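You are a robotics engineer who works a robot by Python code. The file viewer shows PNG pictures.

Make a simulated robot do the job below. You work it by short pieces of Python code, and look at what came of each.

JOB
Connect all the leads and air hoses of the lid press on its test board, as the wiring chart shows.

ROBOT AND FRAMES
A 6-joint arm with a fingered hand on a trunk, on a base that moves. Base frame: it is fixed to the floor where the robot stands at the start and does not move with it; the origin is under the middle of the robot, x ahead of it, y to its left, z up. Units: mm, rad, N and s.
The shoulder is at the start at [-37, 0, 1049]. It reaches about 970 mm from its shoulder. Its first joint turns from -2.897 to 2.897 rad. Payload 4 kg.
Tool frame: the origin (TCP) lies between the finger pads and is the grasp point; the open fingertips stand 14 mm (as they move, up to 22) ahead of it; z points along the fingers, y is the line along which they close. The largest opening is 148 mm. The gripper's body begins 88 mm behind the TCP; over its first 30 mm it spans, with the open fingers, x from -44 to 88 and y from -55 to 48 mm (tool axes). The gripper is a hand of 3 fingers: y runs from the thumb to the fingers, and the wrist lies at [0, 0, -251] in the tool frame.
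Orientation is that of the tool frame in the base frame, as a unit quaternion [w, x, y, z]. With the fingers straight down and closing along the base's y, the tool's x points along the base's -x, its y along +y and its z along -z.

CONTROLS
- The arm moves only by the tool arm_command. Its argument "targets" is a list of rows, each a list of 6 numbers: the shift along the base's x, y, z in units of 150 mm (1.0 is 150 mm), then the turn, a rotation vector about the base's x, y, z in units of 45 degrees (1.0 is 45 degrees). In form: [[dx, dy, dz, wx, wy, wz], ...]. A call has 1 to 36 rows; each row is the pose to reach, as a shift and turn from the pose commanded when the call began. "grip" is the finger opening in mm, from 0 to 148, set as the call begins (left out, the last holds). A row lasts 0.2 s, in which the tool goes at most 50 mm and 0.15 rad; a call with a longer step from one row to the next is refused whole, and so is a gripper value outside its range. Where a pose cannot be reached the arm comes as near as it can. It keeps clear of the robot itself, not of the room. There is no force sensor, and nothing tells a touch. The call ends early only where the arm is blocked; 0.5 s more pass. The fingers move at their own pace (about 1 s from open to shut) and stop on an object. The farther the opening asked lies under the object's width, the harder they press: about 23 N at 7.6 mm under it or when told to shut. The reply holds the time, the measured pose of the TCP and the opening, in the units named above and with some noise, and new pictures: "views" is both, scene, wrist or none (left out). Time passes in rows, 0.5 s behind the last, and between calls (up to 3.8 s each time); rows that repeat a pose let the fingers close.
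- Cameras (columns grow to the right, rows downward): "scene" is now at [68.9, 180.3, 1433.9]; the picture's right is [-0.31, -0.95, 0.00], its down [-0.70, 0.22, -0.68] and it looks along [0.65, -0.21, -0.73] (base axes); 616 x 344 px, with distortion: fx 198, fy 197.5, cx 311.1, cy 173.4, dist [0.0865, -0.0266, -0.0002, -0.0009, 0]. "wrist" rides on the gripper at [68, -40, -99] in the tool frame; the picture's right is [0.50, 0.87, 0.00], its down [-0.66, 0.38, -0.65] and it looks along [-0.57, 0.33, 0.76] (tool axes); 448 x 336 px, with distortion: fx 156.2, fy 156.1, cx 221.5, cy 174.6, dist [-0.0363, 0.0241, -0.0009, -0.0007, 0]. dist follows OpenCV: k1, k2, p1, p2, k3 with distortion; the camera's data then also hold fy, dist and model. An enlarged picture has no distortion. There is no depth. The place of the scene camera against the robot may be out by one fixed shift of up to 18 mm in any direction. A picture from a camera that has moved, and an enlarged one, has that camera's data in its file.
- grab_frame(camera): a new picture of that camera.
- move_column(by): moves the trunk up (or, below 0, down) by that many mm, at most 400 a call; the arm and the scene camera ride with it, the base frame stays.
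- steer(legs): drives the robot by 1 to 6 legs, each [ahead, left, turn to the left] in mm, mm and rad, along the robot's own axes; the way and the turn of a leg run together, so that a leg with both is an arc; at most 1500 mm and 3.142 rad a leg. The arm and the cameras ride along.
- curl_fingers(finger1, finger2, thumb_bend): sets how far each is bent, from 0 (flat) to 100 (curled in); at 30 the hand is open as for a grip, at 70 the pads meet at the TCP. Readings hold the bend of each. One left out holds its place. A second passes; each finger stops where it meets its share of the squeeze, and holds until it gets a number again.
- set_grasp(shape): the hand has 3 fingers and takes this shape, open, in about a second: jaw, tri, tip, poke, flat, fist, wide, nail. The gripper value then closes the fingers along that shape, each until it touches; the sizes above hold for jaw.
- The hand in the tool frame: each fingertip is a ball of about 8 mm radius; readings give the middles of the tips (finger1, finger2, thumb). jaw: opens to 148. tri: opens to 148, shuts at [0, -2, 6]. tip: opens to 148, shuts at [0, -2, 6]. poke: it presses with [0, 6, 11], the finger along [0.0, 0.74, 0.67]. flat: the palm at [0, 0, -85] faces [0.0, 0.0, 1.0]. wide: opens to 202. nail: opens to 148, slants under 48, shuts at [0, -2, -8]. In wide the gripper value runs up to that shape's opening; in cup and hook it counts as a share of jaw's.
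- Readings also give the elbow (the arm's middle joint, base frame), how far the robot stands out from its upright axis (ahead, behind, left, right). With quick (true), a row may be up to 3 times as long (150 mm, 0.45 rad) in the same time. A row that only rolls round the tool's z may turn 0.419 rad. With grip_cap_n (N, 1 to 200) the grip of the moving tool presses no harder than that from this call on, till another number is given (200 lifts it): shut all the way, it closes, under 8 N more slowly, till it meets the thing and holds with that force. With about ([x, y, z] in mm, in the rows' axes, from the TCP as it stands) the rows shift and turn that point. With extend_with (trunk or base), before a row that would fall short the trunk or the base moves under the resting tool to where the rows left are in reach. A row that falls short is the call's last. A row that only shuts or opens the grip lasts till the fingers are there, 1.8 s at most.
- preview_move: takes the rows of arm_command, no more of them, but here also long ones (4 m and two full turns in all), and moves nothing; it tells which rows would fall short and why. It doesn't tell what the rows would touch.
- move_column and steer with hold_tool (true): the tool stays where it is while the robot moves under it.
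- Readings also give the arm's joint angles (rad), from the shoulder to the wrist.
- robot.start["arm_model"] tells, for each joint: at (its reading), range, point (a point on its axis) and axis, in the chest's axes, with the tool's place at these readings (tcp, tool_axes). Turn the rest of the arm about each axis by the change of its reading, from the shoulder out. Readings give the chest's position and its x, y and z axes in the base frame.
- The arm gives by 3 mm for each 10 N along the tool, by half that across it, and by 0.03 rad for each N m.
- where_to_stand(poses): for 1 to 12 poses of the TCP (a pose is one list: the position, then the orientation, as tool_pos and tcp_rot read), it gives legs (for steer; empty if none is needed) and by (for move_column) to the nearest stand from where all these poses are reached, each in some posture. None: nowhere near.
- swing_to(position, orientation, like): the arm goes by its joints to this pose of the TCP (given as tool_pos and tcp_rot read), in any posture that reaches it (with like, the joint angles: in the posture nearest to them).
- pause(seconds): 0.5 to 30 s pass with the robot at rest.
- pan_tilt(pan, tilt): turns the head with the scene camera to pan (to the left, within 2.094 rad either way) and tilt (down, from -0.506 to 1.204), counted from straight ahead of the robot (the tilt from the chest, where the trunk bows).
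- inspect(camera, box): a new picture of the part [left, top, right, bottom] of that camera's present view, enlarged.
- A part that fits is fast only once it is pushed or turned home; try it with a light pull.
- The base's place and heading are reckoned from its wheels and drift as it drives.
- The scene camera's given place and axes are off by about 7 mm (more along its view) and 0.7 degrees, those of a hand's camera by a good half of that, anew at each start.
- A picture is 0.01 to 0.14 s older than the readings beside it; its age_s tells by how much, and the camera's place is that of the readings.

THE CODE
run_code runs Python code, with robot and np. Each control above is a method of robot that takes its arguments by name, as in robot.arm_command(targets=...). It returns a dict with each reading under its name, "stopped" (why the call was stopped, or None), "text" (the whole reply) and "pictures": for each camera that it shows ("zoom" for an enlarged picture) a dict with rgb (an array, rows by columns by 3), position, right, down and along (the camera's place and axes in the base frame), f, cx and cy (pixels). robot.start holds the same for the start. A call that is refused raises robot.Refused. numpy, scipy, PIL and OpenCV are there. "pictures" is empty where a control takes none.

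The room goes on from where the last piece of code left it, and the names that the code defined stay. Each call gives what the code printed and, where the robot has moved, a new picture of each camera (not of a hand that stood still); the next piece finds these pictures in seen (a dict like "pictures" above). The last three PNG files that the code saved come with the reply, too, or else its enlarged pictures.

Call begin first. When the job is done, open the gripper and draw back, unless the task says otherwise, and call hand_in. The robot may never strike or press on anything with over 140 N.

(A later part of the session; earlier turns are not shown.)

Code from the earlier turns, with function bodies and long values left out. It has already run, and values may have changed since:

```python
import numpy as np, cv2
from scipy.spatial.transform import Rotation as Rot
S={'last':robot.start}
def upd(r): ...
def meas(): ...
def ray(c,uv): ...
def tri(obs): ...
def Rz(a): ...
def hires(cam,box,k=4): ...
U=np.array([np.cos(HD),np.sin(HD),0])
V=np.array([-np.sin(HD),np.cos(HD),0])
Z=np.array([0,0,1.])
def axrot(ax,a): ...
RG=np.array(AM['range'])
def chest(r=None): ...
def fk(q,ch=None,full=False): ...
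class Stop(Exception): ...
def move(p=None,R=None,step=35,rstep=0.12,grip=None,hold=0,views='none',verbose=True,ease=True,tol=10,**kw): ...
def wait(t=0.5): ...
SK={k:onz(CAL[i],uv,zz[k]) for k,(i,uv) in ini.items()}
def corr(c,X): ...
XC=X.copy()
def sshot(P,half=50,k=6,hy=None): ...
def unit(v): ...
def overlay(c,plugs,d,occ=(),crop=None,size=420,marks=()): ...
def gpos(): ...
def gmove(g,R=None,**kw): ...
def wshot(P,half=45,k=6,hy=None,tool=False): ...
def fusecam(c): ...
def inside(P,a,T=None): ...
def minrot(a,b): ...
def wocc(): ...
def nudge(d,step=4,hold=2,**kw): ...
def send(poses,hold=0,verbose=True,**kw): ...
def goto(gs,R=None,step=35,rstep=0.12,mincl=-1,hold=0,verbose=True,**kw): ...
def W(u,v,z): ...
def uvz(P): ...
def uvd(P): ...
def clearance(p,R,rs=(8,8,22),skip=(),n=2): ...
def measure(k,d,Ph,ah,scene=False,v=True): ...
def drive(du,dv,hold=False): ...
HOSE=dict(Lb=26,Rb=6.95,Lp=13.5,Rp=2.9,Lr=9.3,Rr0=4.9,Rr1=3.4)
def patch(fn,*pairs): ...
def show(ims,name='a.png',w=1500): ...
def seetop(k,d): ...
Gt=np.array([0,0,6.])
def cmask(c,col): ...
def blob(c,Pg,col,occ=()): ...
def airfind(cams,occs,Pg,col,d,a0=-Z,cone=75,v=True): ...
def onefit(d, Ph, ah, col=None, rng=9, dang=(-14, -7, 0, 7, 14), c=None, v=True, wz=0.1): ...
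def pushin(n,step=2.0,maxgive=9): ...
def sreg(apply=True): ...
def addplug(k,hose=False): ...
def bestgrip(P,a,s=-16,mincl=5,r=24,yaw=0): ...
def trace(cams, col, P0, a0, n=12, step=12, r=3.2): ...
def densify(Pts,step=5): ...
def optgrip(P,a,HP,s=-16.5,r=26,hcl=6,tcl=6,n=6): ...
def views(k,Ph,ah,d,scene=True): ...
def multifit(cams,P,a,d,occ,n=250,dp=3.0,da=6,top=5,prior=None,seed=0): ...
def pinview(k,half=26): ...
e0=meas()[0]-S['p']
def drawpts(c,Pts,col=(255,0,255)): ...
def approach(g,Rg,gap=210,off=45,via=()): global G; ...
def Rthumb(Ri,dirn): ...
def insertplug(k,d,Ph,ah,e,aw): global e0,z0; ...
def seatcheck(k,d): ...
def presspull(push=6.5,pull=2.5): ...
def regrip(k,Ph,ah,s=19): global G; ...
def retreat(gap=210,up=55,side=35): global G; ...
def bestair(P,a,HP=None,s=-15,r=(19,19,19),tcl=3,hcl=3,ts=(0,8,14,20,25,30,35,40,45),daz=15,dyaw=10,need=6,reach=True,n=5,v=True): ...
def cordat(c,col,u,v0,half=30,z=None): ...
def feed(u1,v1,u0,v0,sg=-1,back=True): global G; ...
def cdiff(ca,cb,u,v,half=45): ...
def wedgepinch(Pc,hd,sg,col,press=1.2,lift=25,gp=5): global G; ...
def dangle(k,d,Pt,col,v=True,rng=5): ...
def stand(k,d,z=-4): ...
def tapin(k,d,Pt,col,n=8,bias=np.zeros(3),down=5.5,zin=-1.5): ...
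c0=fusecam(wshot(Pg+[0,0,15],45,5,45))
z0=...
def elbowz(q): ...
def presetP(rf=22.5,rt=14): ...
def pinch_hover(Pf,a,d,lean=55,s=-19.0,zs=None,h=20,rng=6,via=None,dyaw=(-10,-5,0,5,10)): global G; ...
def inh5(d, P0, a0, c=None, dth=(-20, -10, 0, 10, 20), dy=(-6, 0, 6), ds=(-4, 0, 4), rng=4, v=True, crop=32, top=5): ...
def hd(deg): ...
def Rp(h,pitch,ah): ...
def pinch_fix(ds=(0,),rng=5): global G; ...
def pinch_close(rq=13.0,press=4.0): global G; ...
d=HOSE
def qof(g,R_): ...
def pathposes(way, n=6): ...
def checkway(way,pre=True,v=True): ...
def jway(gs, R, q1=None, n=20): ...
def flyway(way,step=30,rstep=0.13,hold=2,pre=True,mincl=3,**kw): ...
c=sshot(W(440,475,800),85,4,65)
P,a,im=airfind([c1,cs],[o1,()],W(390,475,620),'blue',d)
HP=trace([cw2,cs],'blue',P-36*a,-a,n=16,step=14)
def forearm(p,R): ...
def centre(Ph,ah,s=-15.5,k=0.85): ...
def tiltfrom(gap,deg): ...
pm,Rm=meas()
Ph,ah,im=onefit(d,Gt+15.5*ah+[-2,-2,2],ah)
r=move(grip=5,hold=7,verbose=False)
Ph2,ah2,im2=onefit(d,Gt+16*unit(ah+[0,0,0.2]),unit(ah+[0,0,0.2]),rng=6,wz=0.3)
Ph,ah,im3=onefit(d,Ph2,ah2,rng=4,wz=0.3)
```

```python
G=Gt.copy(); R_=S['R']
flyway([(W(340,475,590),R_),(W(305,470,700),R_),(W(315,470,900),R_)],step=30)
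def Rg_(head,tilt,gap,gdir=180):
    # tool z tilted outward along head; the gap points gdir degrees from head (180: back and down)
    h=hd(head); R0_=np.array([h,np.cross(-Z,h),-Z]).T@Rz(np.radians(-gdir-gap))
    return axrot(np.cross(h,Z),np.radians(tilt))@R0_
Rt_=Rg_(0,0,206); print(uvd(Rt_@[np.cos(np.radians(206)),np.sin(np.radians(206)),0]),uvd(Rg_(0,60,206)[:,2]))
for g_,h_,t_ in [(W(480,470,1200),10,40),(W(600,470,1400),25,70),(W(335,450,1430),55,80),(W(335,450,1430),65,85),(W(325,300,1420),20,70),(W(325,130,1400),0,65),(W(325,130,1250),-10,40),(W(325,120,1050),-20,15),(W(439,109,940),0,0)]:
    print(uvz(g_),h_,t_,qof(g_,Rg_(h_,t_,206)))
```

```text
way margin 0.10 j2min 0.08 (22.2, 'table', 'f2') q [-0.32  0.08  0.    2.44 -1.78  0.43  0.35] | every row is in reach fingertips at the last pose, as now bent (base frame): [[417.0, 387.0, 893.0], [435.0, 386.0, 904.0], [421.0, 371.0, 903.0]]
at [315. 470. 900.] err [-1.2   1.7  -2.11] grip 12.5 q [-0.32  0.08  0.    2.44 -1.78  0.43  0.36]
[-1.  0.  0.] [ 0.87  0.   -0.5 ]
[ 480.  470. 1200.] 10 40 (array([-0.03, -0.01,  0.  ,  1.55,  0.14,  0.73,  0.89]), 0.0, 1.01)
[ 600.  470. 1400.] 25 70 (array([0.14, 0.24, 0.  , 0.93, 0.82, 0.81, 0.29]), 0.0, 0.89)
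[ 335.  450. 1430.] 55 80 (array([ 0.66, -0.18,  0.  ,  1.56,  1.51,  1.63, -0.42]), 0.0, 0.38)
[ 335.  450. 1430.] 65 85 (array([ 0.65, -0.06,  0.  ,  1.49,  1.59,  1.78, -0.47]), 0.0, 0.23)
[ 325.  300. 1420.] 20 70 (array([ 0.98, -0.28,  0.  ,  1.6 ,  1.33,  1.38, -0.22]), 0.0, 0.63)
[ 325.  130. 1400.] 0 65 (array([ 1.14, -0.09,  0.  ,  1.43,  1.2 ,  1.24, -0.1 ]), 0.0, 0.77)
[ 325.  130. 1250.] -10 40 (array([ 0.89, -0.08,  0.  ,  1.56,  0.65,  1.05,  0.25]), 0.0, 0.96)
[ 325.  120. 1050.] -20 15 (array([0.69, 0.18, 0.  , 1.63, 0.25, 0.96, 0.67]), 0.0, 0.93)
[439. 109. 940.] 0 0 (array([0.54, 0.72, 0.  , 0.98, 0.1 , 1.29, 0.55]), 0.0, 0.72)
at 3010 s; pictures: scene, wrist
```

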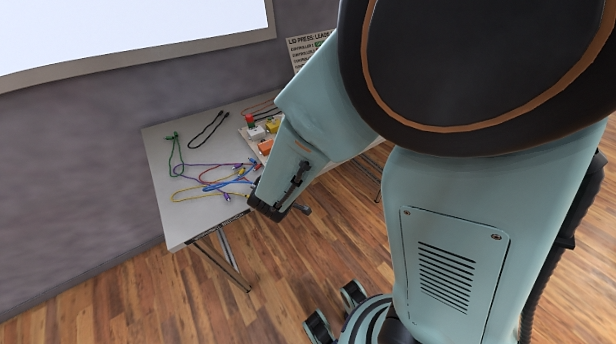

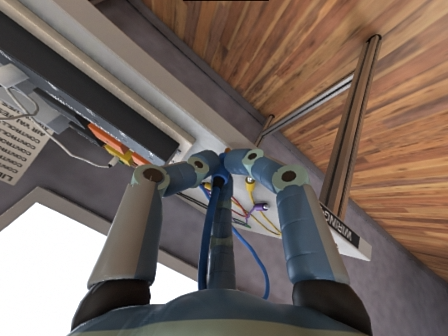

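```python
flyway([(W(380,475,1050),minrot(S['R'][:,2],unit(-Z+0.3*U))@S['R'])],step=30,hold=0)
flyway(jway([W(480,475,1220),W(590,475,1410)],Rg_(25,70,206)),step=28)
c=sshot(W(560,480,1000),120,3,110)
show([c['rgb']]); print(S['last']['fingertips'])
```

```text
Traceback (most recent call last):
  File "code409", line 1, in <module>
    flyway([(W(380,475,1050),minrot(S['R'][:,2],unit(-Z+0.3*U))@S['R'])],step=30,hold=0)
    ~~~~~~^^^^^^^^^^^^^^^^^^^^^^^^^^^^^^^^^^^^^^^^^^^^^^^^^^^^^^^^^^^^^^^^^^^^^^^^^^^^^^
  File "code397", line 2, in flyway
    ps,cl,txt=checkway(way,pre); assert cl[0]>=mincl,('clearance',cl); assert 'would fall short' not in txt,txt
              ~~~~~~~~^^^^^^^^^
  File "code395", line 13, in checkway
    qn,e,m=ik(p_,R_,q); assert e<2e-3 and m>0.01 and np.abs(qn-q).max()<0.7,('path fails',uvz(p_),qn,e,m); q=qn; worst=min(worst,m); j2=min(j2,q[1]); cl=min(cl,clearance(p_,R_,rs,n=1)[0])
                               ^^^^^^^^^^^^^^^^^^^^^^^^^^^^^^^^^^^^^^^^^^^^
AssertionError: ('path fails', array([328.26, 472.2 , 942.61]), array([-0.26,  0.  ,  0.  ,  2.32, -1.12,  0.36, -0.38]), np.float64(9.265390461375716e-16), np.float64(0.24969305157958965))
at 3010 s; pictures: none, as the robot has not moved
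```

```python
flyway(jway([W(335,472,980),W(380,475,1050)],minrot(S['R'][:,2],unit(-Z+0.3*U))@S['R']),step=30,hold=0)
flyway(jway([W(480,475,1220),W(590,475,1410)],Rg_(25,70,206)),step=28)
c=sshot(W(560,480,1000),120,3,110)
show([c['rgb']]); print(S['last']['fingertips'])
```

```text
way margin 0.13 j2min 0.01 (55.4, 'table', 'f2') q [-0.12  0.01  0.    1.81 -0.07  0.85 -1.51] | every row is in reach fingertips at the last pose, as now bent (base frame): [[479.0, 376.0, 1048.0], [500.0, 374.0, 1053.0], [486.0, 359.0, 1051.0]]
at [ 380.  475. 1050.] err [ 0.66  1.01 -2.35] grip 12.6 q [-0.12  0.02  0.    1.82 -0.07  0.84 -1.51]
way margin 0.77 j2min -0.00 (158.7, 'ctrl', 'f3') q [0.13 0.21 0.   0.94 0.8  0.81 0.31] | every row is in reach fingertips at the last pose, as now bent (base frame): [[694.0, 318.0, 1420.0], [691.0, 306.0, 1403.0], [687.0, 326.0, 1405.0]]
at [ 590.  475. 1410.] err [ 0.26  1.48 -0.85] grip 12.6 q [0.13 0.21 0.   0.95 0.8  0.8  0.3 ]
[[9.5, 4.6, 3.9], [-11.3, 5.6, 4.9], [-0.4, -11.1, 5.2]]
at 3022 s; pictures: scene, wrist, a.png
```

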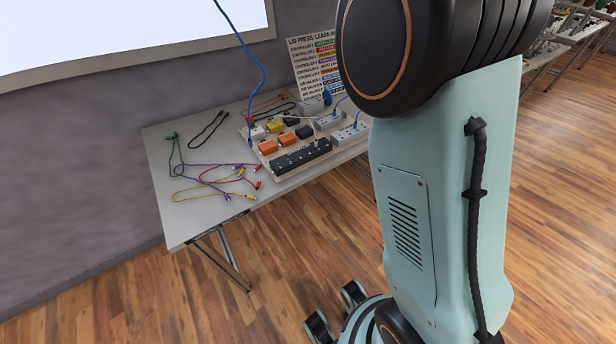

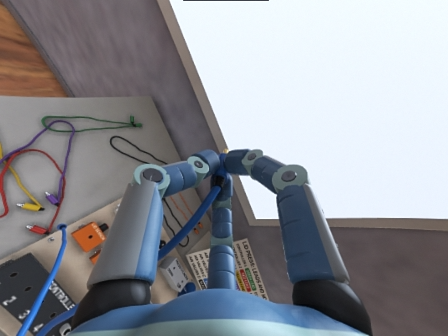

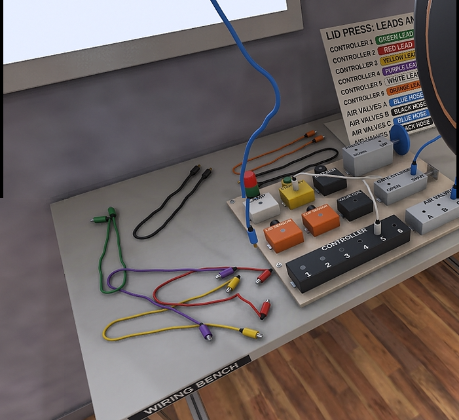

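```python
way=[(W(480,480,1430),Rg_(42,78,206)),(W(345,460,1430),Rg_(55,80,206)),(W(335,300,1420),Rg_(30,74,206)),(W(335,125,1400),Rg_(0,65,206)),(W(335,115,1250),Rg_(-10,40,206)),(W(340,112,1080),Rg_(-10,15,206)),(W(400,110,985),Rg_(0,0,206))]
flyway(way,step=26)
sreg()
Ph,ah,im=onefit(d,Gt+16*unit(np.array([0.3,0.1,0.95])),unit(np.array([0.3,0.1,0.95])),rng=5,wz=0.3); print(inside(Ph,ah),S['last']['fingertips'])
c=sshot(W(400,110,850),70,4,70)
show([im,c['rgb']])
```

```text
way margin 0.43 j2min -0.18 (77.4, 'valves', 'f1') q [0.58 0.58 0.   1.12 0.1  1.29 0.51] | every row is in reach fingertips at the last pose, as now bent (base frame): [[430.0, 7.0, 986.0], [409.0, 1.0, 985.0], [417.0, 21.0, 985.0]]
at [400. 110. 985.] err [ 1.15 -0.7  -3.3 ] grip 12.6 q [0.58 0.58 0.   1.13 0.1  1.28 0.51]
sreg 11 [-0.67 -0.5 ] rot -6.3 res [0.8 0.3 0.4 0.2 0.2 0.2 0.2 0.2 0.5 0.5 0.5]
one [-0.4  2.5 20.4] [0.13 0.07 0.99] th 82 at tips: s -14.6 [-2.2  1.5] [(39, 31)] sc 4.9
[4.31 8.36 4.75] [[9.5, 4.6, 3.9], [-11.0, 6.6, 5.3], [-0.4, -11.1, 5.2]]
at 3050 s; pictures: scene, wrist, a.png
```

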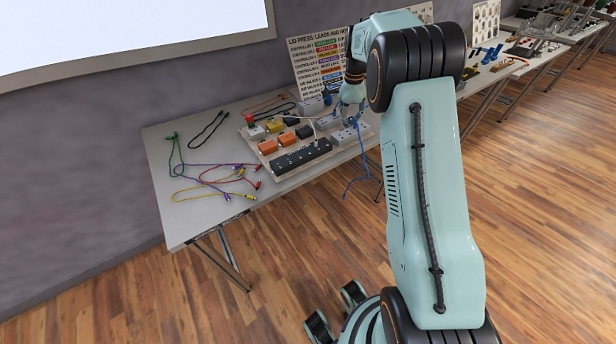

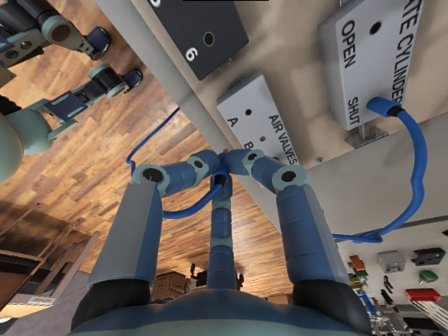

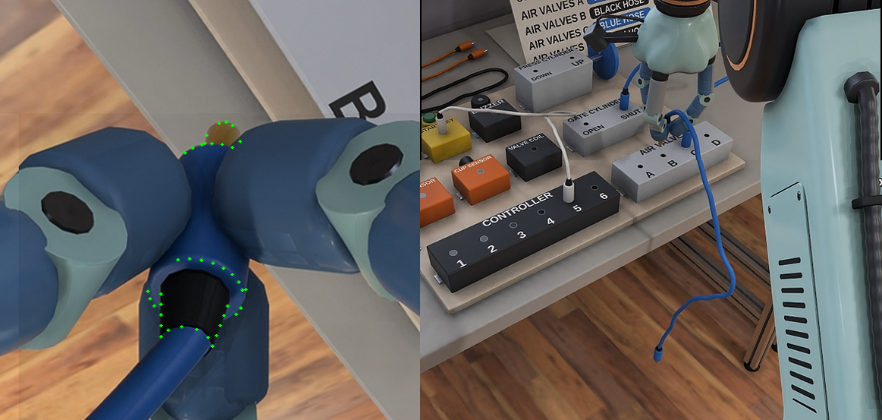

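```python
def tosock(k,d,Ph,ah,yaw=0,h=9,via=()):
    global G
    G=Ph+d['Lp']*ah; Ri=Rz(np.radians(yaw))@minrot(S['R']@ah,-Z)@S['R']
    T=np.array(S['last']['fingertips']); print('seat clearance',clearance(SK[k]-Ri@Ph,Ri,np.hypot(T[:,0],T[:,1]),n=3))
    goto(list(via)+[SK[k]+[0,0,h+25],SK[k]+[0,0,h]],Ri,step=18,hold=3,verbose=False)
    return measure(k,d,Ph,ah,scene=True)
k='A'
Ph,ah,e,aw,im=tosock(k,d,Ph,ah)
show([im])
```

```text
seat clearance [(4.8, 'valves', 'f1'), (38.0, 'ctrl', 'f3'), (39.7, 'PC', 'f2')]
wide ['c6', 'open', 'D'] [0.7  3.16 0.45] max res 0.30
   reg ['A', array([-0.2, -0.1,  0.1])] ['A', 'B', 'c6', 'open', array([-0.2,  0.2,  0.4])] | TIP [2.01 2.59 7.89] axis [ 0.01 -0.05 -1.  ] [(29, 22), (35, 14)] vs hand [ 0.36 -0.8  -0.09] give [ 1.12  1.29 -2.46]
at 3064 s; pictures: scene, wrist, a.png
```

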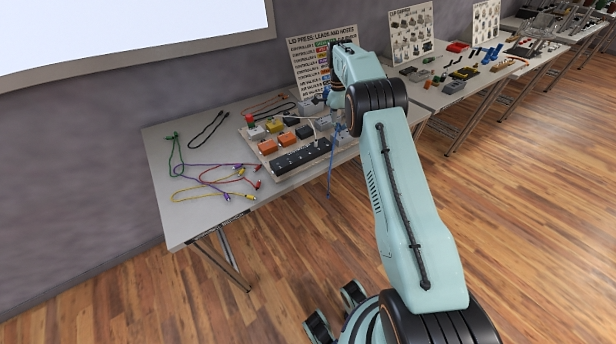

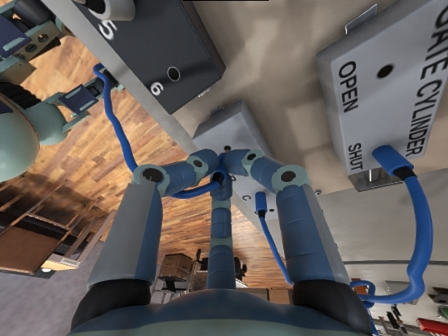

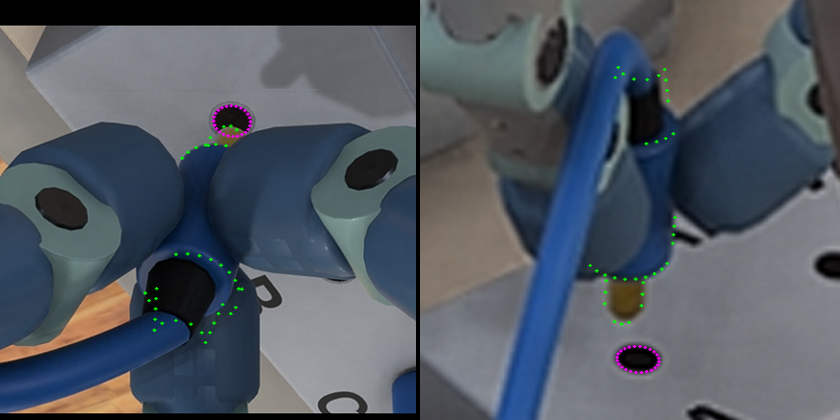

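```python
def measure2(k,d,Ph,ah,n=120,dp=2.5,da=5,v=True,scene=True):
    cw,cs,pt,Rt,occ=views(k,Ph,ah,d); P=pt+Rt@Ph; a=Rt@ah; T=np.array(S['last']['fingertips']); Tw=pt+T@Rt.T; cams=[cw,cs] if scene else [cw]
    def prior(P_,a_):
        D=np.array([np.linalg.norm(np.cross(t-P_,a_)) for t in Tw]); return list((D-D.mean())*0.2)
    res=multifit(cams,P,a,d,occ,n=n,dp=dp,da=da,top=4,prior=prior); v_,P1,a1,info=res[0]
    e=P1+d['Lp']*a1-SK[k]
    if v: print('TIP',uvd(e),'axis',np.round(uvd(a1),3),info,'sc',[round(float(x[0]),1) for x in res],'alt tips',[uvd(x[1]+d['Lp']*x[2]-SK[k]).round(1).tolist() for x in res[1:3]],'s %.1f'%((Tw.mean(0)-P1)@a1))
    th=np.linspace(0,2*np.pi,24,endpoint=False); circ=SK[k]+(d['Rp']+0.45)*(np.outer(np.cos(th),U)+np.outer(np.sin(th),V))
    return Rt.T@(P1-pt),Rt.T@a1,e,a1,np.hstack([overlay(c,[(P1,a1)],d,occ,crop=34,marks=[circ]) for c in (cw,cs)])
import time; t0=time.time()
Ph,ah,e,aw,im=measure2(k,d,Ph,ah); print(time.time()-t0)
show([im])
```

```text
TIP [2.64 1.16 6.95] axis [ 0.04 -0.12 -0.99] [(32, 23), (34, 25)] sc [8.4, 8.4, 8.4, 6.4] alt tips [[2.7, 1.1, 6.9], [2.7, 1.2, 6.9]] s -17.3
41.83455157279968
at 3075 s; pictures: a.png
```

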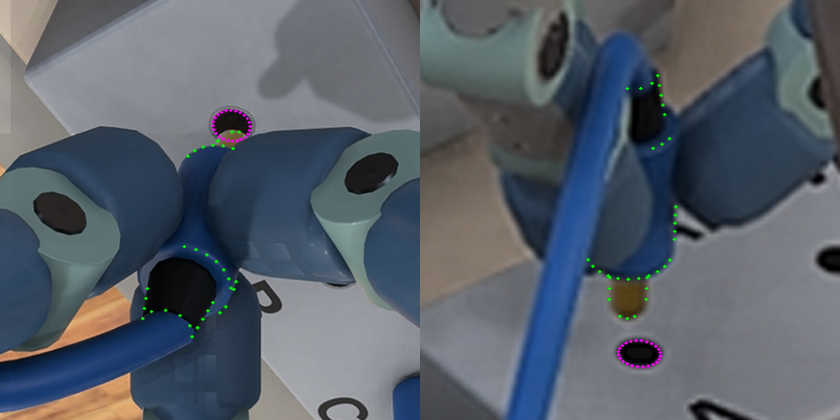

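```python
Ph,ah,im=insertplug(k,d,Ph,ah,e,aw)
pushin(12,step=2.0,maxgive=6)
show([im,pinview(k)])
```

```text
wide ['c6', 'open', 'D'] [-0.83  3.22  0.56] max res 0.43
   reg [] ['c6', 'open', array([-0. ,  0.1,  0.2])] | TIP [ 0.22 -0.42  1.72] axis [ 0. -0. -1.] [(29, 24), (30, 19)] vs hand [ 0.04 -0.03 -0.89] give [ 2.24  0.59 -2.13]
depth -1.4 give [-0.8  0.7  1.7] [[9.5, 4.6, 3.9], [-11.7, 6.8, 4.4], [-0.4, -11.1, 5.2]]
depth 1.0 give [-1.  -0.2  1.3] [[9.5, 4.6, 3.9], [-11.7, 6.8, 4.4], [-0.4, -11.1, 5.2]]
depth 1.3 give [ 0.2 -1.2  3. ] [[9.5, 4.6, 3.9], [-11.7, 6.8, 4.4], [-0.4, -11.1, 5.2]]
depth 4.9 give [ 1.  -0.6  1.4] [[9.5, 4.6, 3.9], [-11.7, 6.8, 4.4], [-0.4, -11.1, 5.2]]
depth 5.0 give [ 0.2 -0.1  3.3] [[9.5, 4.6, 3.9], [-12.3, 5.9, 5.6], [-0.4, -11.1, 5.2]]
depth 9.4 give [-0.4 -0.4  0.9] [[9.5, 4.6, 3.9], [-12.3, 5.9, 5.6], [-0.4, -11.1, 5.2]]
depth 8.9 give [0.3 0.1 3.4] [[9.5, 4.6, 3.9], [-12.3, 5.9, 5.6], [-0.4, -11.1, 5.2]]
depth 9.1 give [-1.2 -1.7  5.2] [[8.9, 4.0, 3.2], [-12.3, 5.9, 5.6], [-0.4, -11.1, 5.2]]
depth 10.7 give [-0.5  0.1  5.6] [[8.9, 4.0, 3.2], [-12.3, 5.9, 5.6], [-0.4, -11.1, 5.2]]
depth 12.6 give [-2.3  0.1  5.7] [[8.9, 4.0, 3.2], [-12.3, 5.9, 5.6], [-0.4, -11.1, 5.2]]
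depth 14.8 give [-0.4 -0.5  5.5] [[8.9, 4.0, 3.2], [-12.3, 5.9, 5.6], [-0.4, -11.1, 5.2]]
depth 15.2 give [-0.5 -0.5  7.1] [[9.0, 3.5, 2.7], [-12.3, 5.9, 5.6], [-0.4, -11.1, 5.2]]
at 3107 s; pictures: scene, wrist, a.png
```

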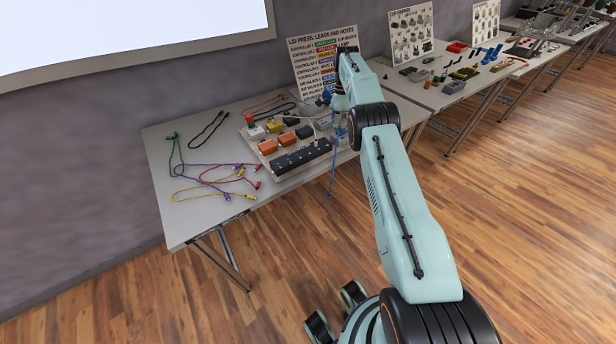

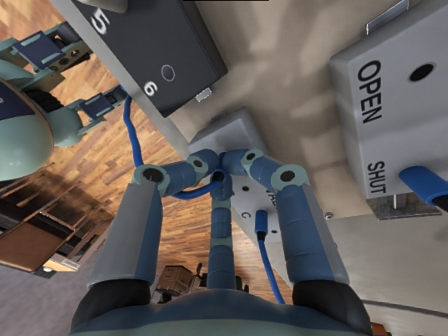

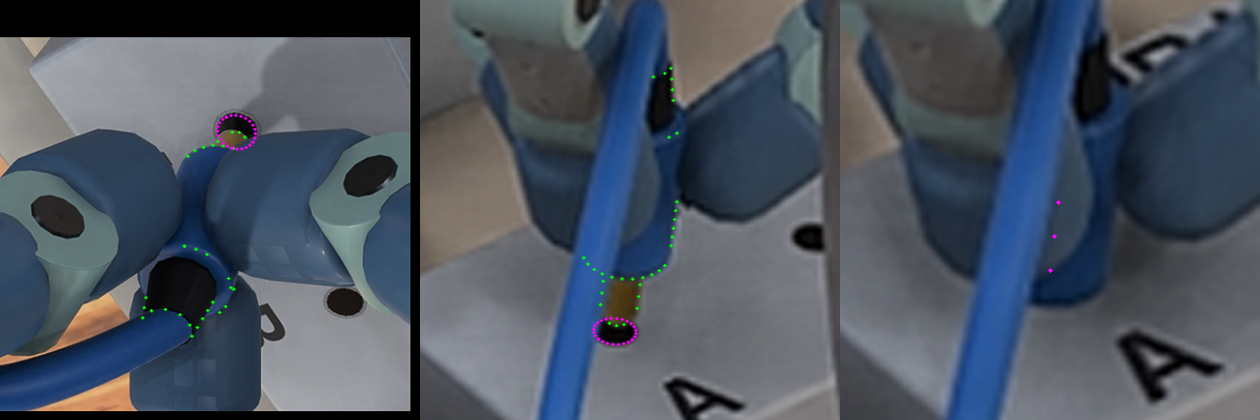

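```python
r=nudge([0,0,-2],hold=2); print('depth %.1f'%(z0-meas()[0][2]),(meas()[0]-S['p']-e0).round(1))
def finish(k,d,gap=206,pull=True):
    gv=meas()[0]-S['p']-e0; zb=meas()[0][2]; nudge(gv*[0,0,1],hold=1); z1=meas()[0][2]
    if pull:
        nudge([0,0,2.5],hold=2); z2=meas()[0][2]; nudge([0,0,-7.5],hold=2); z3=meas()[0][2]; nudge([0,0,5],hold=1)
        print('relaxed %.1f pulled %.1f pressed %.1f'%(z1-zb,z2-zb,z3-zb),S['last']['fingertips'])
    move(grip=32,hold=3,verbose=False); addplug(k); retreat(gap)
    return seatcheck(k,d)
im=finish(k,d)
cs=sshot(W(350,130,600),50,6,50)
show([im,cs['rgb']]); print(uvz(gpos()))
```

```text
depth 15.9 [-0.5 -0.9  8.4]
relaxed 1.9 pulled 1.9 pressed -0.2 [[9.1, 5.0, 3.7], [-11.1, 6.3, 4.9], [0.0, -10.7, 5.3]]
!! stopped None err [ -0.15   1.13 -31.13] [-0. -0.  0.]
clock: 3118.2
tool_pos: [453.9, -2.5, 945.0]
tcp_rot: [-0.09, 0.988, 0.108, -0.062]
grip_width: 49.6
shape: jaw
bend: [56.0, 57.0, 57.0]
fingertips: [[29.0, 15.3, 6.8], [-28.3, 15.9, 5.3], [-0.1, -32.4, 5.7]]
joint angles: [0.545, 1.176, 0.0, 0.094, 0.113, 1.934, 0.578]
elbow: [246.1, 188.5, 1101.0]
out of reach, approached as far as the arm can: row 4 (row 4: the arm is stretched; short by 13.0 mm and 0.0 rad)
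joints allow a turn about the tool's z of: [2.443, -3.491]
trunk travel left (down, up): [-199.0, 118.0]
robot x, y, heading: [16.3, 441.7, -0.249]
stands out: [638.0, 309.0, 359.0, 409.0]
chest position: [-45.8, 459.7, 1053.8]
chest axes: [[0.952, -0.2487, -0.1784], [0.2527, 0.9675, -0.0001], [0.1726, -0.045, 0.984]]
head pan, tilt: [-0.599, 0.852]
Traceback (most recent call last):
  File "code415", line 7, in finish
    move(grip=32,hold=3,verbose=False); addplug(k); retreat(gap)
                                                    ~~~~~~~^^^^^
  File "code308", line 4, in retreat
    nudge([0,0,up],step=18,hold=0); nudge(-gd*side+[0,0,45],step=22,hold=0)
    ~~~~~^^^^^^^^^^^^^^^^^^^^^^^^^
  File "code80", line 3, in nudge
    def nudge(d,step=4,hold=2,**kw): return move(S['p']+np.array(d,float),step=step,hold=hold,verbose=False,**kw)
                                            ~~~~^^^^^^^^^^^^^^^^^^^^^^^^^^^^^^^^^^^^^^^^^^^^^^^^^^^^^^^^^^^^^^^^^
  File "code12", line 32, in move
    raise Stop()
Stop
at 3118 s; pictures: scene, wrist
```

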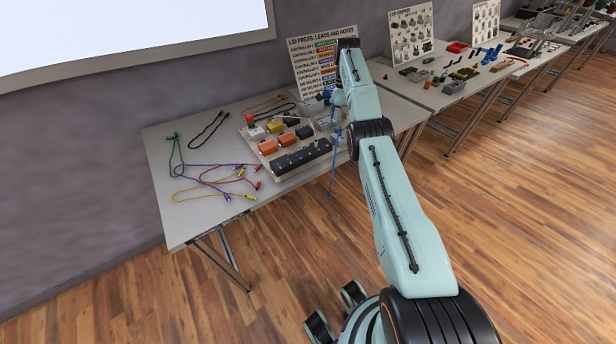

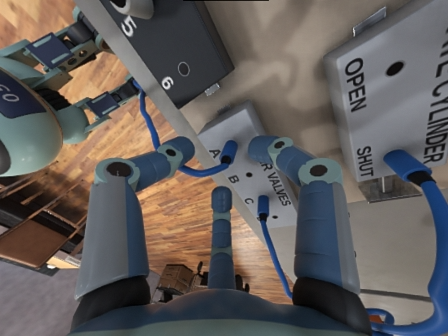

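```python
def retreat(gap=206,up=55,side=30,tilt=14):
    global G
    G=Gt.copy(); move(grip=50,hold=1,verbose=False); gd=S['R']@np.array([np.cos(np.radians(gap)),np.sin(np.radians(gap)),0]); gd[2]=0
    g=gpos(); o=unit((g-chest()[0])*[1,1,0]); far=np.linalg.norm((g-chest()[0])[:2])>640
    R_=minrot(S['R'][:,2],unit(-Z+(np.tan(np.radians(tilt)) if far else 0)*o))@S['R']; Rh=Rot.from_rotvec(Rot.from_matrix(R_@S['R'].T).as_rotvec()*0.7).as_matrix()@S['R']
    flyway([(g+[0,0,up],Rh),(g+[0,0,up+45]-gd*side,R_)],step=20,pre=False,mincl=-3,hold=1,verbose=False)
G=Gt.copy(); g=gpos(); o=unit((g-chest()[0])*[1,1,0]); R_=minrot(S['R'][:,2],unit(-Z+0.2*o))@S['R']
gmove(g+[0,0,25],R_,step=8,rstep=0.06,verbose=False); gmove(g+[0,0,80]+25*U,R_,step=15,hold=1)
im=seatcheck(k,d)
cs=sshot(W(350,130,600),50,6,50)
show([im,cs['rgb']])
```

```text
!! stopped None err [  4.72  -2.39 -24.43] [0.29 0.28 0.01]
clock: 3118.7
tool_pos: [456.9, -3.1, 945.6]
tcp_rot: [-0.084, 0.989, 0.109, -0.057]
grip_width: 49.6
shape: jaw
bend: [56.0, 57.0, 57.0]
fingertips: [[29.0, 15.3, 6.8], [-28.3, 15.9, 5.3], [-0.1, -32.4, 5.7]]
joint angles: [0.545, 1.21, 0.0, 0.017, 0.113, 1.962, 0.581]
elbow: [250.2, 187.0, 1090.2]
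out of reach, approached as far as the arm can: row 2 (row 2: joint 3 at its end (1 is at the shoulder); short by 3.0 mm and 0.035 rad)
joints allow a turn about the tool's z of: [2.269, -3.491]
trunk travel left (down, up): [-199.0, 118.0]
robot x, y, heading: [16.3, 441.7, -0.249]
stands out: [635.0, 309.0, 359.0, 407.0]
chest position: [-45.7, 459.6, 1053.8]
chest axes: [[0.952, -0.2486, -0.1785], [0.2527, 0.9675, 0.0], [0.1727, -0.0451, 0.9839]]
head pan, tilt: [-0.599, 0.852]
Traceback (most recent call last):
  File "code416", line 8, in <module>
    gmove(g+[0,0,25],R_,step=8,rstep=0.06,verbose=False); gmove(g+[0,0,80]+25*U,R_,step=15,hold=1)
    ~~~~~^^^^^^^^^^^^^^^^^^^^^^^^^^^^^^^^^^^^^^^^^^^^^^^
  File "code27", line 9, in gmove
    return move(np.array(g)-R@G,R,**kw)
  File "code12", line 32, in move
    raise Stop()
Stop
at 3119 s; pictures: scene, wrist
```

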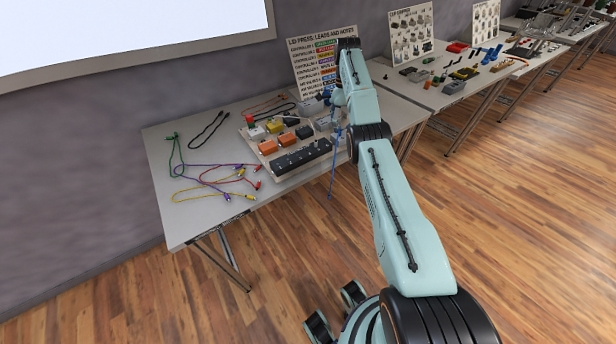

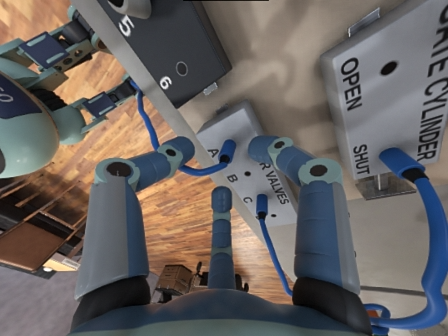

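```python
G=Gt.copy(); g=gpos(); o=unit((g-chest()[0])*[1,1,0])
try:
    r=gmove(g-6*o-[0,0,9],step=5,hold=2); print(r['joint angles'])
    R_=minrot(S['R'][:,2],unit(-Z+0.2*o))@S['R']
    r=gmove(gpos()+[0,0,4],R_,step=8,rstep=0.06,hold=1); print(r['joint angles'])
    gmove(g+[0,0,30],R_,step=10,verbose=False); gmove(g+[0,0,80]+25*U,R_,step=15,hold=1)
    im=seatcheck(k,d)
    cs=sshot(W(350,130,600),50,6,50)
    show([im,cs['rgb']])
except Stop: pass
```

```text
!! stopped None err [ 2.02 -4.46  6.8 ] [0. 0. 0.]
clock: 3119.7
tool_pos: [454.5, -3.5, 943.4]
tcp_rot: [-0.086, 0.988, 0.11, -0.059]
grip_width: 49.6
shape: jaw
bend: [56.0, 57.0, 57.0]
fingertips: [[29.0, 15.3, 6.8], [-28.3, 15.9, 5.3], [-0.1, -32.4, 5.7]]
joint angles: [0.545, 1.211, 0.0, 0.019, 0.113, 1.962, 0.581]
elbow: [250.2, 188.6, 1089.0]
out of reach, approached as far as the arm can: row 3 (row 3: joint 3 at its end (1 is at the shoulder); short by 5.0 mm and 0.0 rad)
joints allow a turn about the tool's z of: [2.269, -3.491]
trunk travel left (down, up): [-199.0, 118.0]
robot x, y, heading: [16.3, 441.7, -0.249]
stands out: [636.0, 309.0, 358.0, 408.0]
chest position: [-45.7, 459.5, 1053.8]
chest axes: [[0.952, -0.2486, -0.1785], [0.2527, 0.9675, 0.0], [0.1727, -0.0451, 0.9839]]
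head pan, tilt: [-0.599, 0.852]
at 3120 s; pictures: scene, wrist
```

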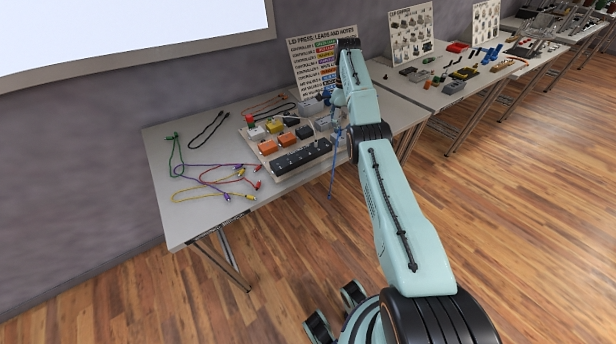

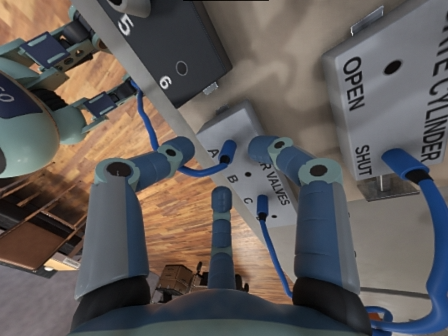

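```python
q0=np.array(S['last']['joint angles']); p0,R0_=meas(); S['p'],S['R']=p0,R0_; f0=fk(q0)
poses=[]
for s in np.linspace(0,1,9)[1:]:
    q=q0.copy(); q[3]=q0[3]+min(1,3*s)*0.08; q[1]=q0[1]-0.17*s-0.5*(q[3]-q0[3]); q[5]=q0[5]-0.10*s-0.5*(q[3]-q0[3])
    f=fk(q); poses.append((p0+f[0]-f0[0],f[1]@f0[1].T@R0_)); print(uvz(poses[-1][0]).round(0),end='')
print()
assert poses[-1][0][2]>p0[2]+60 and np.linalg.norm((poses[2][0]-p0)[:2])<12
try: send(poses,hold=1)
except Stop: pass
```

```text
[446. 105. 957.][452. 103. 972.][457. 102. 986.][ 461.  101. 1000.][ 465.  100. 1014.][ 469.   99. 1028.][ 473.   99. 1043.][ 476.   99. 1058.]
Traceback (most recent call last):
  File "code418", line 7, in <module>
    assert poses[-1][0][2]>p0[2]+60 and np.linalg.norm((poses[2][0]-p0)[:2])<12
           ^^^^^^^^^^^^^^^^^^^^^^^^^^^^^^^^^^^^^^^^^^^^^^^^^^^^^^^^^^^^^^^^^^^^
AssertionError
at 3120 s; pictures: none, as the robot has not moved
```

```python
try: send(poses,hold=1)
except Stop: pass
```

```text
at [ 476.39   98.58 1051.55] err [ 1.08  1.43 -0.44] grip 49.6 q [0.54 0.92 0.   0.28 0.11 1.73 0.58]
at 3122 s; pictures: scene, wrist
```

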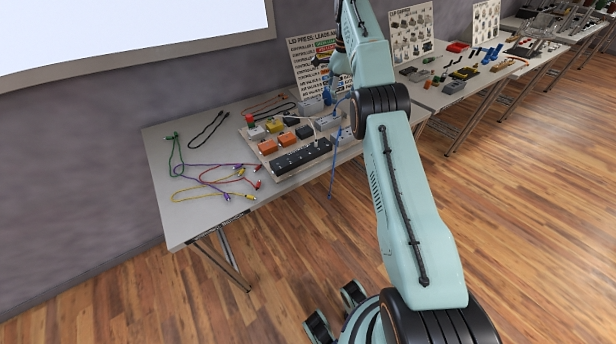

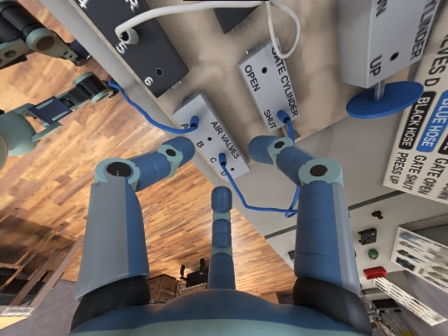

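```python
RG[3,0]=0.28
G=Gt.copy(); g=gpos(); o=unit((g-chest()[0])*[1,1,0]); R_=minrot(S['R'][:,2],unit(-Z+0.25*o))@S['R']
gmove(g-10*o,R_,step=10,rstep=0.08,verbose=False)
flyway(jway([W(400,60,1060),W(300,40,1020)],R_),step=30,hold=1)
im=seatcheck(k,d)
cs=sshot(W(350,130,620),55,6,60)
def onplane(c,px,u):
    o,dr=ray(c,px); return o+dr*(u-uvz(o)[0])/uvd(dr)[0]
b=blob(cs,W(350,130,560),'blue'); print(b,uvz(onplane(cs,b[0],350)))
show([im,cs['rgb']])
```

```text
way margin 0.74 j2min 0.30 (102.9, 'PA', 'f3') q [0.83 0.3  0.   1.56 0.26 0.94 0.15] | every row is in reach fingertips at the last pose, as now bent (base frame): [[334.0, -41.0, 1027.0], [279.0, -55.0, 1019.0], [296.0, -1.0, 1013.0]]
at [ 300.   40. 1020.] err [ 2.57 -0.59  0.88] grip 49.6 q [0.83 0.3  0.   1.55 0.26 0.94 0.15]
seat A shoulder over top -0.2 [(71, 43)] ['B', 'c6', 'open', 'D', array([ 0.4, -0.4,  0.2])]
(array([250.74, 399.11]), np.float64(5.680735525410554)) [350.   214.25 629.99]
at 3126 s; pictures: scene, wrist, a.png
```

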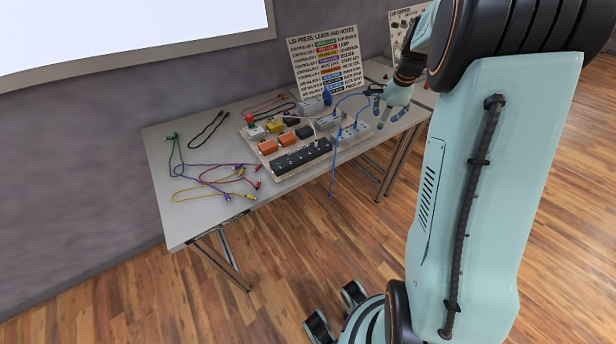

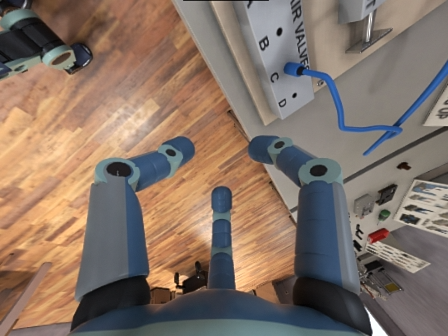

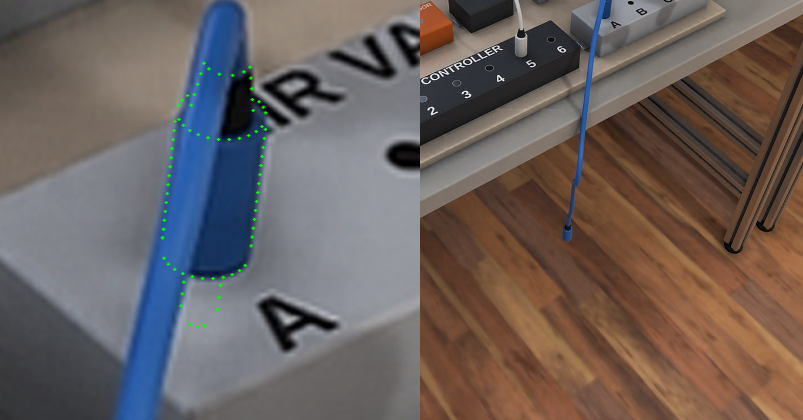

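```python
def hangfind(col,d,cs,guess,gv,head=0,tilt=28,via=None):
    global G
    G=Gt.copy(); move(grip=37,hold=1,verbose=False,grip_cap_n=200); Rv=Rg_(head,tilt,206,0); gu=uvz(gv)
    flyway(jway((via or [W(min(gu[0],290),gu[1],max(900,gpos()[2]-60)),W(gu[0]-10,gu[1],820)])+[gv],Rv),step=35,hold=3)
    c0=fusecam(hires_full()); o1=wocc(); B=[blob(c0,guess,col,o1),blob(cs,guess,col)]; M,e=tri([(c0,B[0][0]),(cs,B[1][0])]); print('rough',uvz(M),e,[round(float(b[1]),1) for b in B])
    c1=fusecam(wshot(M,45,6,42)); P,a,im=airfind([c1,cs],[o1,()],M,col,d)
    HP=trace([c0,cs],col,P-36*a,-a,n=16,step=14,r=3.2 if d is HOSE else 2.3)
    return P,a,HP,im,c0
def hires_full(): return corr(hires('wrist',[40,10,410,326],2),XC)
P,a,HP,im,c0=hangfind('blue',d,cs,W(380,180,580),W(270,130,660))
g,out=optgrip(P,a,HP,s=-16,hcl=12,tcl=8)
show([im,c0['rgb']])
```

```text
way margin 0.44 j2min 0.23 (63.1, 'table', 'f3') q [0.78 0.86 0.   2.04 2.08 0.52 1.46] | would fall short: row 16 (row 16: joint 6 at its end (1 is at the shoulder); short by 11.0 mm and 2.025 rad; another posture of the arm reaches the last pose; with extend_with the robot looks for a place from which the rows are in reach) fingertips at the last pose, as now bent (base frame): [[278.0
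Traceback (most recent call last):
  File "code421", line 10, in <module>
    P,a,HP,im,c0=hangfind('blue',d,cs,W(380,180,580),W(270,130,660))
                 ~~~~~~~~^^^^^^^^^^^^^^^^^^^^^^^^^^^^^^^^^^^^^^^^^^^
  File "code421", line 4, in hangfind
    flyway(jway((via or [W(min(gu[0],290),gu[1],max(900,gpos()[2]-60)),W(gu[0]-10,gu[1],820)])+[gv],Rv),step=35,hold=3)
    ~~~~~~^^^^^^^^^^^^^^^^^^^^^^^^^^^^^^^^^^^^^^^^^^^^^^^^^^^^^^^^^^^^^^^^^^^^^^^^^^^^^^^^^^^^^^^^^^^^^^^^^^^^^^^^^^^^^
  File "code397", line 2, in flyway
    ps,cl,txt=checkway(way,pre); assert cl[0]>=mincl,('clearance',cl); assert 'would fall short' not in txt,txt
                                                                              ^^^^^^^^^^^^^^^^^^^^^^^^^^^^^
AssertionError: would fall short: row 16 (row 16: joint 6 at its end (1 is at the shoulder); short by 11.0 mm and 2.025 rad; another posture of the arm reaches the last pose; with extend_with the robot looks for a place from which the rows are in reach)
fingertips at the last pose, as now bent (base frame): [[278.0, 68.0, 652.0], [311.0, 77.0, 667.0], [299.0, 40.0, 665.0]]
at 3127 s; pictures: scene, wrist
```

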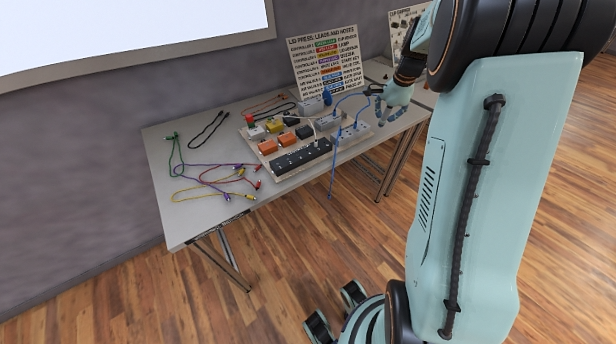

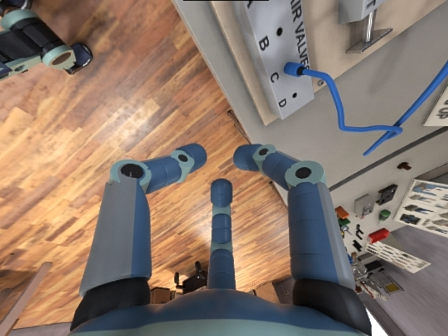

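```python
patch(checkway,("for i in idx: rows.append([float(x) for x in np.r_[(ps[i][0]-S['p'])/150,Rot.from_matrix(ps[i][1]@S['R'].T).as_rotvec()/(np.pi/4)]])",
"""prev=np.zeros(3)
        for i in idx:
            rv=Rot.from_matrix(ps[i][1]@S['R'].T).as_rotvec(); n_=np.linalg.norm(rv)
            if n_>1: rv=min([rv,rv*(1-2*np.pi/n_)],key=lambda x:np.linalg.norm(x-prev))
            prev=rv; rows.append([float(x) for x in np.r_[(ps[i][0]-S['p'])/150,rv/(np.pi/4)]])"""),("txt[:300]","txt[:txt.find('fingertips')][:250]"))
P,a,HP,im,c0=hangfind('blue',d,cs,W(380,180,580),W(270,130,660))
g,out=optgrip(P,a,HP,s=-16,hcl=12,tcl=8)
show([im,c0['rgb']])
```

```text
way margin 0.44 j2min 0.23 (60.7, 'table', 'f3') q [0.78 0.86 0.   2.04 2.08 0.52 1.46] | every row is in reach 
at [270. 130. 660.] err [0.99 1.24 0.2 ] grip 35.5 q [0.77 0.85 0.   2.05 2.08 0.52 1.46]
rough [397.87 170.66 536.11] [0.48, 0.48] [5.1, 5.5]
blobs [6.7, 5.8] [397.91 170.51 535.09] [0.01, 0.01]
air [397.7  170.49 525.74] [-0.01 -0.01 -1.  ] pitch 89 [0.6, 0.6] [(79, 70), (75, 54)]
[394. 174. 575.] -1.6 | [391. 177. 588.] -4.2 | [391. 175. 602.] 3.2 | [388. 177. 616.] 3.4 | [386. 179. 629.] 3.6 | [385. 180. 643.] 3.8 | [383. 181. 657.] 2.9 | [379. 183. 670.] -1.1 | [376. 187. 684.] 0.0 | [371. 191. 696.] 1.2 | [366. 192. 709.] 3.4 | [361. 196. 721.] 4.8 | [355. 202. 733.] 5.1 | [349. 209. 742.] 4.9 | [341. 216. 753.] 4.3 | [337. 220. 765.] -1.0 | 
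0 th 60 (np.int64(320), -165, 14.9, (17.5, 'table', 'wrist'), -167) [ 0.38  0.32 -0.87] [0.62 1.28 0.   1.31 1.21 0.65 1.78]
1 th 60 (np.int64(320), -45, 14.9, (17.5, 'table', 'wrist'), 73) [ 0.38  0.32 -0.87] [ 0.62  1.28  0.    1.31  1.21  0.65 -2.41]
2 th 60 (np.int64(320), -180, 12.8, (17.5, 'table', 'wrist'), -152) [ 0.38  0.32 -0.87] [0.62 1.28 0.   1.31 1.21 0.65 1.52]
3 th 60 (np.int64(320), -60, 12.8, (17.5, 'table', 'wrist'), 88) [ 0.38  0.32 -0.87] [ 0.62  1.28  0.    1.31  1.21  0.65 -2.67]
4 th 57 (np.int64(320), -165, 14.9, (28.6, 'table', 'wrist'), -166) [ 0.41  0.35 -0.84] [0.64 1.3  0.   1.3  1.27 0.69 1.73]
5 th 57 (np.int64(320), -45, 14.9, (28.6, 'table', 'wrist'), 74) [ 0.41  0.35 -0.84] [ 0.64  1.3   0.    1.3   1.27  0.69 -2.46]
at 3134 s; pictures: scene, wrist, a.png
```

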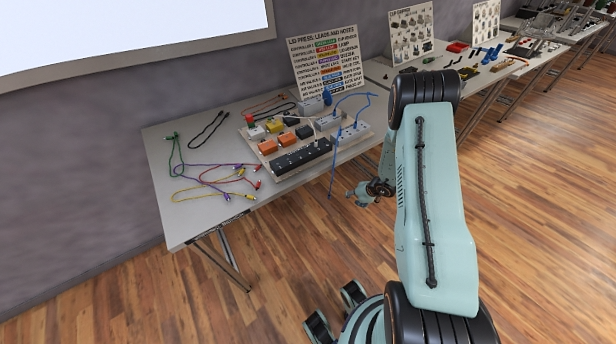

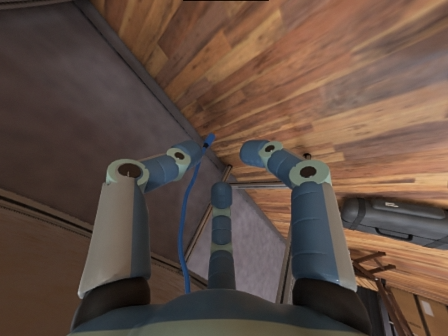

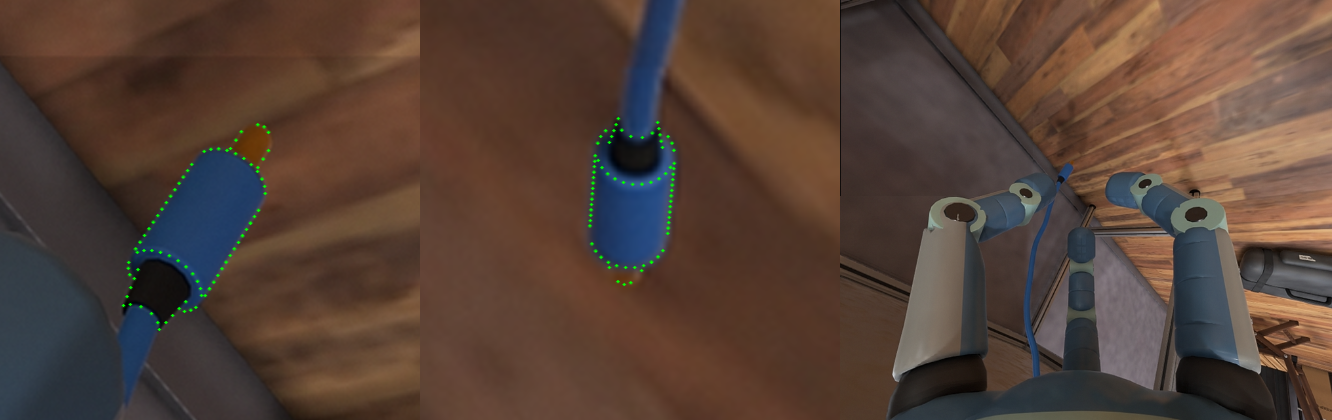

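```python
def airgrab(P,a,g,Rg,gap,d,s=-16,close=True,via=()):
    global G
    G=Gt.copy(); gd=Rg@np.array([np.cos(np.radians(gap)),np.sin(np.radians(gap)),0])
    flyway(jway(list(via)+[g-gd*45],Rg,n=8),step=25,mincl=2,hold=1,verbose=False); e=meas()[0]-S['p']; gmove(g-e,step=8,hold=4,verbose=False)
    pm,Rm=meas(); Ph=Rm.T@(P-pm); ah=Rm.T@a; ims=[]
    Ph,ah,im=onefit(d,Ph,ah); ims.append(im); ok=False
    for i in range(3):
        off=Ph+s*ah-Gt; lat=off-(off@ah)*ah
        if np.linalg.norm(lat)<3.2 and abs(off@ah)<2.0: ok=True; break
        if i==2: break
        P0=Ph; Ph=centre(Ph,ah,s); Ph,ah,im=onefit(d,Ph,ah,rng=7,dang=(-7,0,7)); ims.append(im)
    if ok and close:
        r=move(grip=5,hold=8,verbose=False,grip_cap_n=200); T=np.array(r['fingertips']); print('closed',r['fingertips'],np.hypot(T[:,0],T[:,1]).round(1))
        a0=unit(ah+[0,0,0.4]); Ph,ah,im=onefit(d,Gt-s*a0,a0,rng=5,wz=0.3); ims.append(im); print('inside',inside(Ph,ah))
    return Ph,ah,ims,ok
Ph,ah,ims,ok=airgrab(P,a,g,out[2][-1],208,d)
show(ims)
```

```text
way margin 0.56 j2min 0.89 (46.2, 'table', 'wrist') q [0.68 1.35 0.   1.21 1.16 0.68 1.52] | every row is in reach 
one [ 4.6  6.  18.7] [0.38 0.35 0.85] th 59 at tips: s -14.8 [-1.   0.8] [(78, 69)] sc 7.6
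closed [[9.8, 5.3, 4.9], [-11.5, 7.3, 5.5], [0.1, -11.1, 4.7]] [11.1 13.6 11.1]
one [-0.5  3.  19.4] [0.16 0.15 0.98] th 78 at tips: s -13.7 [-2.7  1. ] [(37, 33)] sc 4.9
inside [5.54 8.56 3.82]
at 3142 s; pictures: scene, wrist, a.png
```

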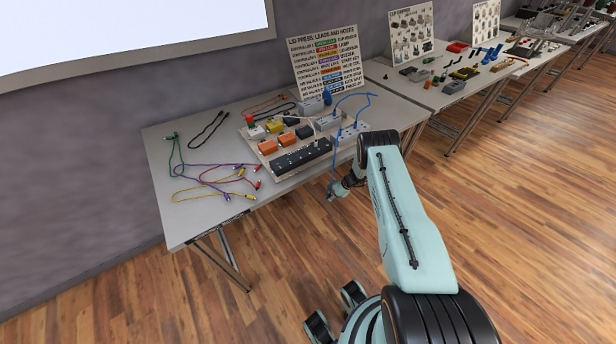

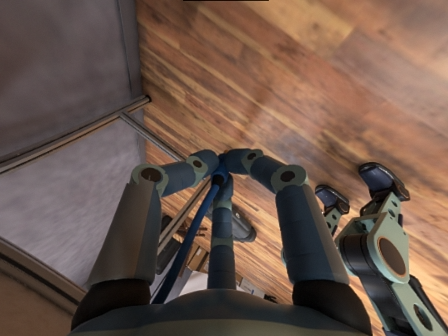

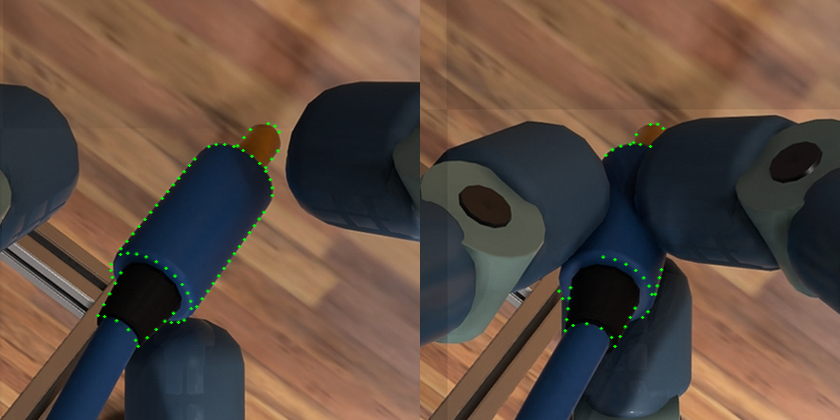

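```python
G=Gt.copy(); R_=S['R']
flyway([(W(320,150,560),R_),(W(285,140,700),R_)],step=30,hold=0)
flyway(jway([W(280,150,900),W(300,190,1150)],Rg_(-10,20,208,40)),step=32,hold=0)
flyway([(W(310,200,1250),Rg_(-10,28,208,110)),(W(310,200,1260),Rg_(-10,30,208,175))],step=30)
r=upd(robot.steer(legs=[[150,-140,0]])); print(r['stopped']); drive(60,0); sreg()
print(S['last']['fingertips'])
c=sshot(W(520,100,1000),90,4,80); show([c['rgb']])
```

```text
way margin 0.75 j2min 0.84 (43.8, 'table', 'wrist') q [0.83 0.84 0.   1.81 1.16 0.72 1.35] | every row is in reach 
at [285. 140. 700.] err [ 0.4   0.78 -0.72] grip 13.0 q [0.83 0.84 0.   1.81 1.17 0.72 1.35]
way margin 0.06 j2min -0.08 (34.7, 'table', 'f3') q [ 0.68 -0.08  0.    1.69  0.31  1.09  2.94] | every row is in reach 
at [ 300.  190. 1150.] err [0.69 1.09 0.36] grip 13.0 q [ 0.67 -0.08  0.    1.69  0.31  1.09  2.95]
way margin 0.20 j2min -0.16 (254.8, 'Pc5', 'f2') q [ 0.73 -0.16  0.    1.52  0.4   1.19  0.58] | every row is in reach 
at [ 310.  200. 1260.] err [ 0.47 -0.39 -0.3 ] grip 13.0 q [ 0.73 -0.15  0.    1.52  0.4   1.2   0.59]
None
None ['robot x, y, heading: [186.7, 248.7, -0.253]']
chest [  55.6   287.99 1054.4 ] tool [ 523.16   59.65 1265.8 ]
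sreg 14 [ 2.94 -3.91] rot 0.6 res [0.7 0.2 0.2 0.3 0.1 0.  0.3 0.  0.2 0.1 0.2 0.1 0.3 0.2]
[[8.8, 5.0, 3.8], [-11.0, 6.0, 5.6], [0.1, -11.1, 4.7]]
at 3159 s; pictures: scene, wrist, a.png
```

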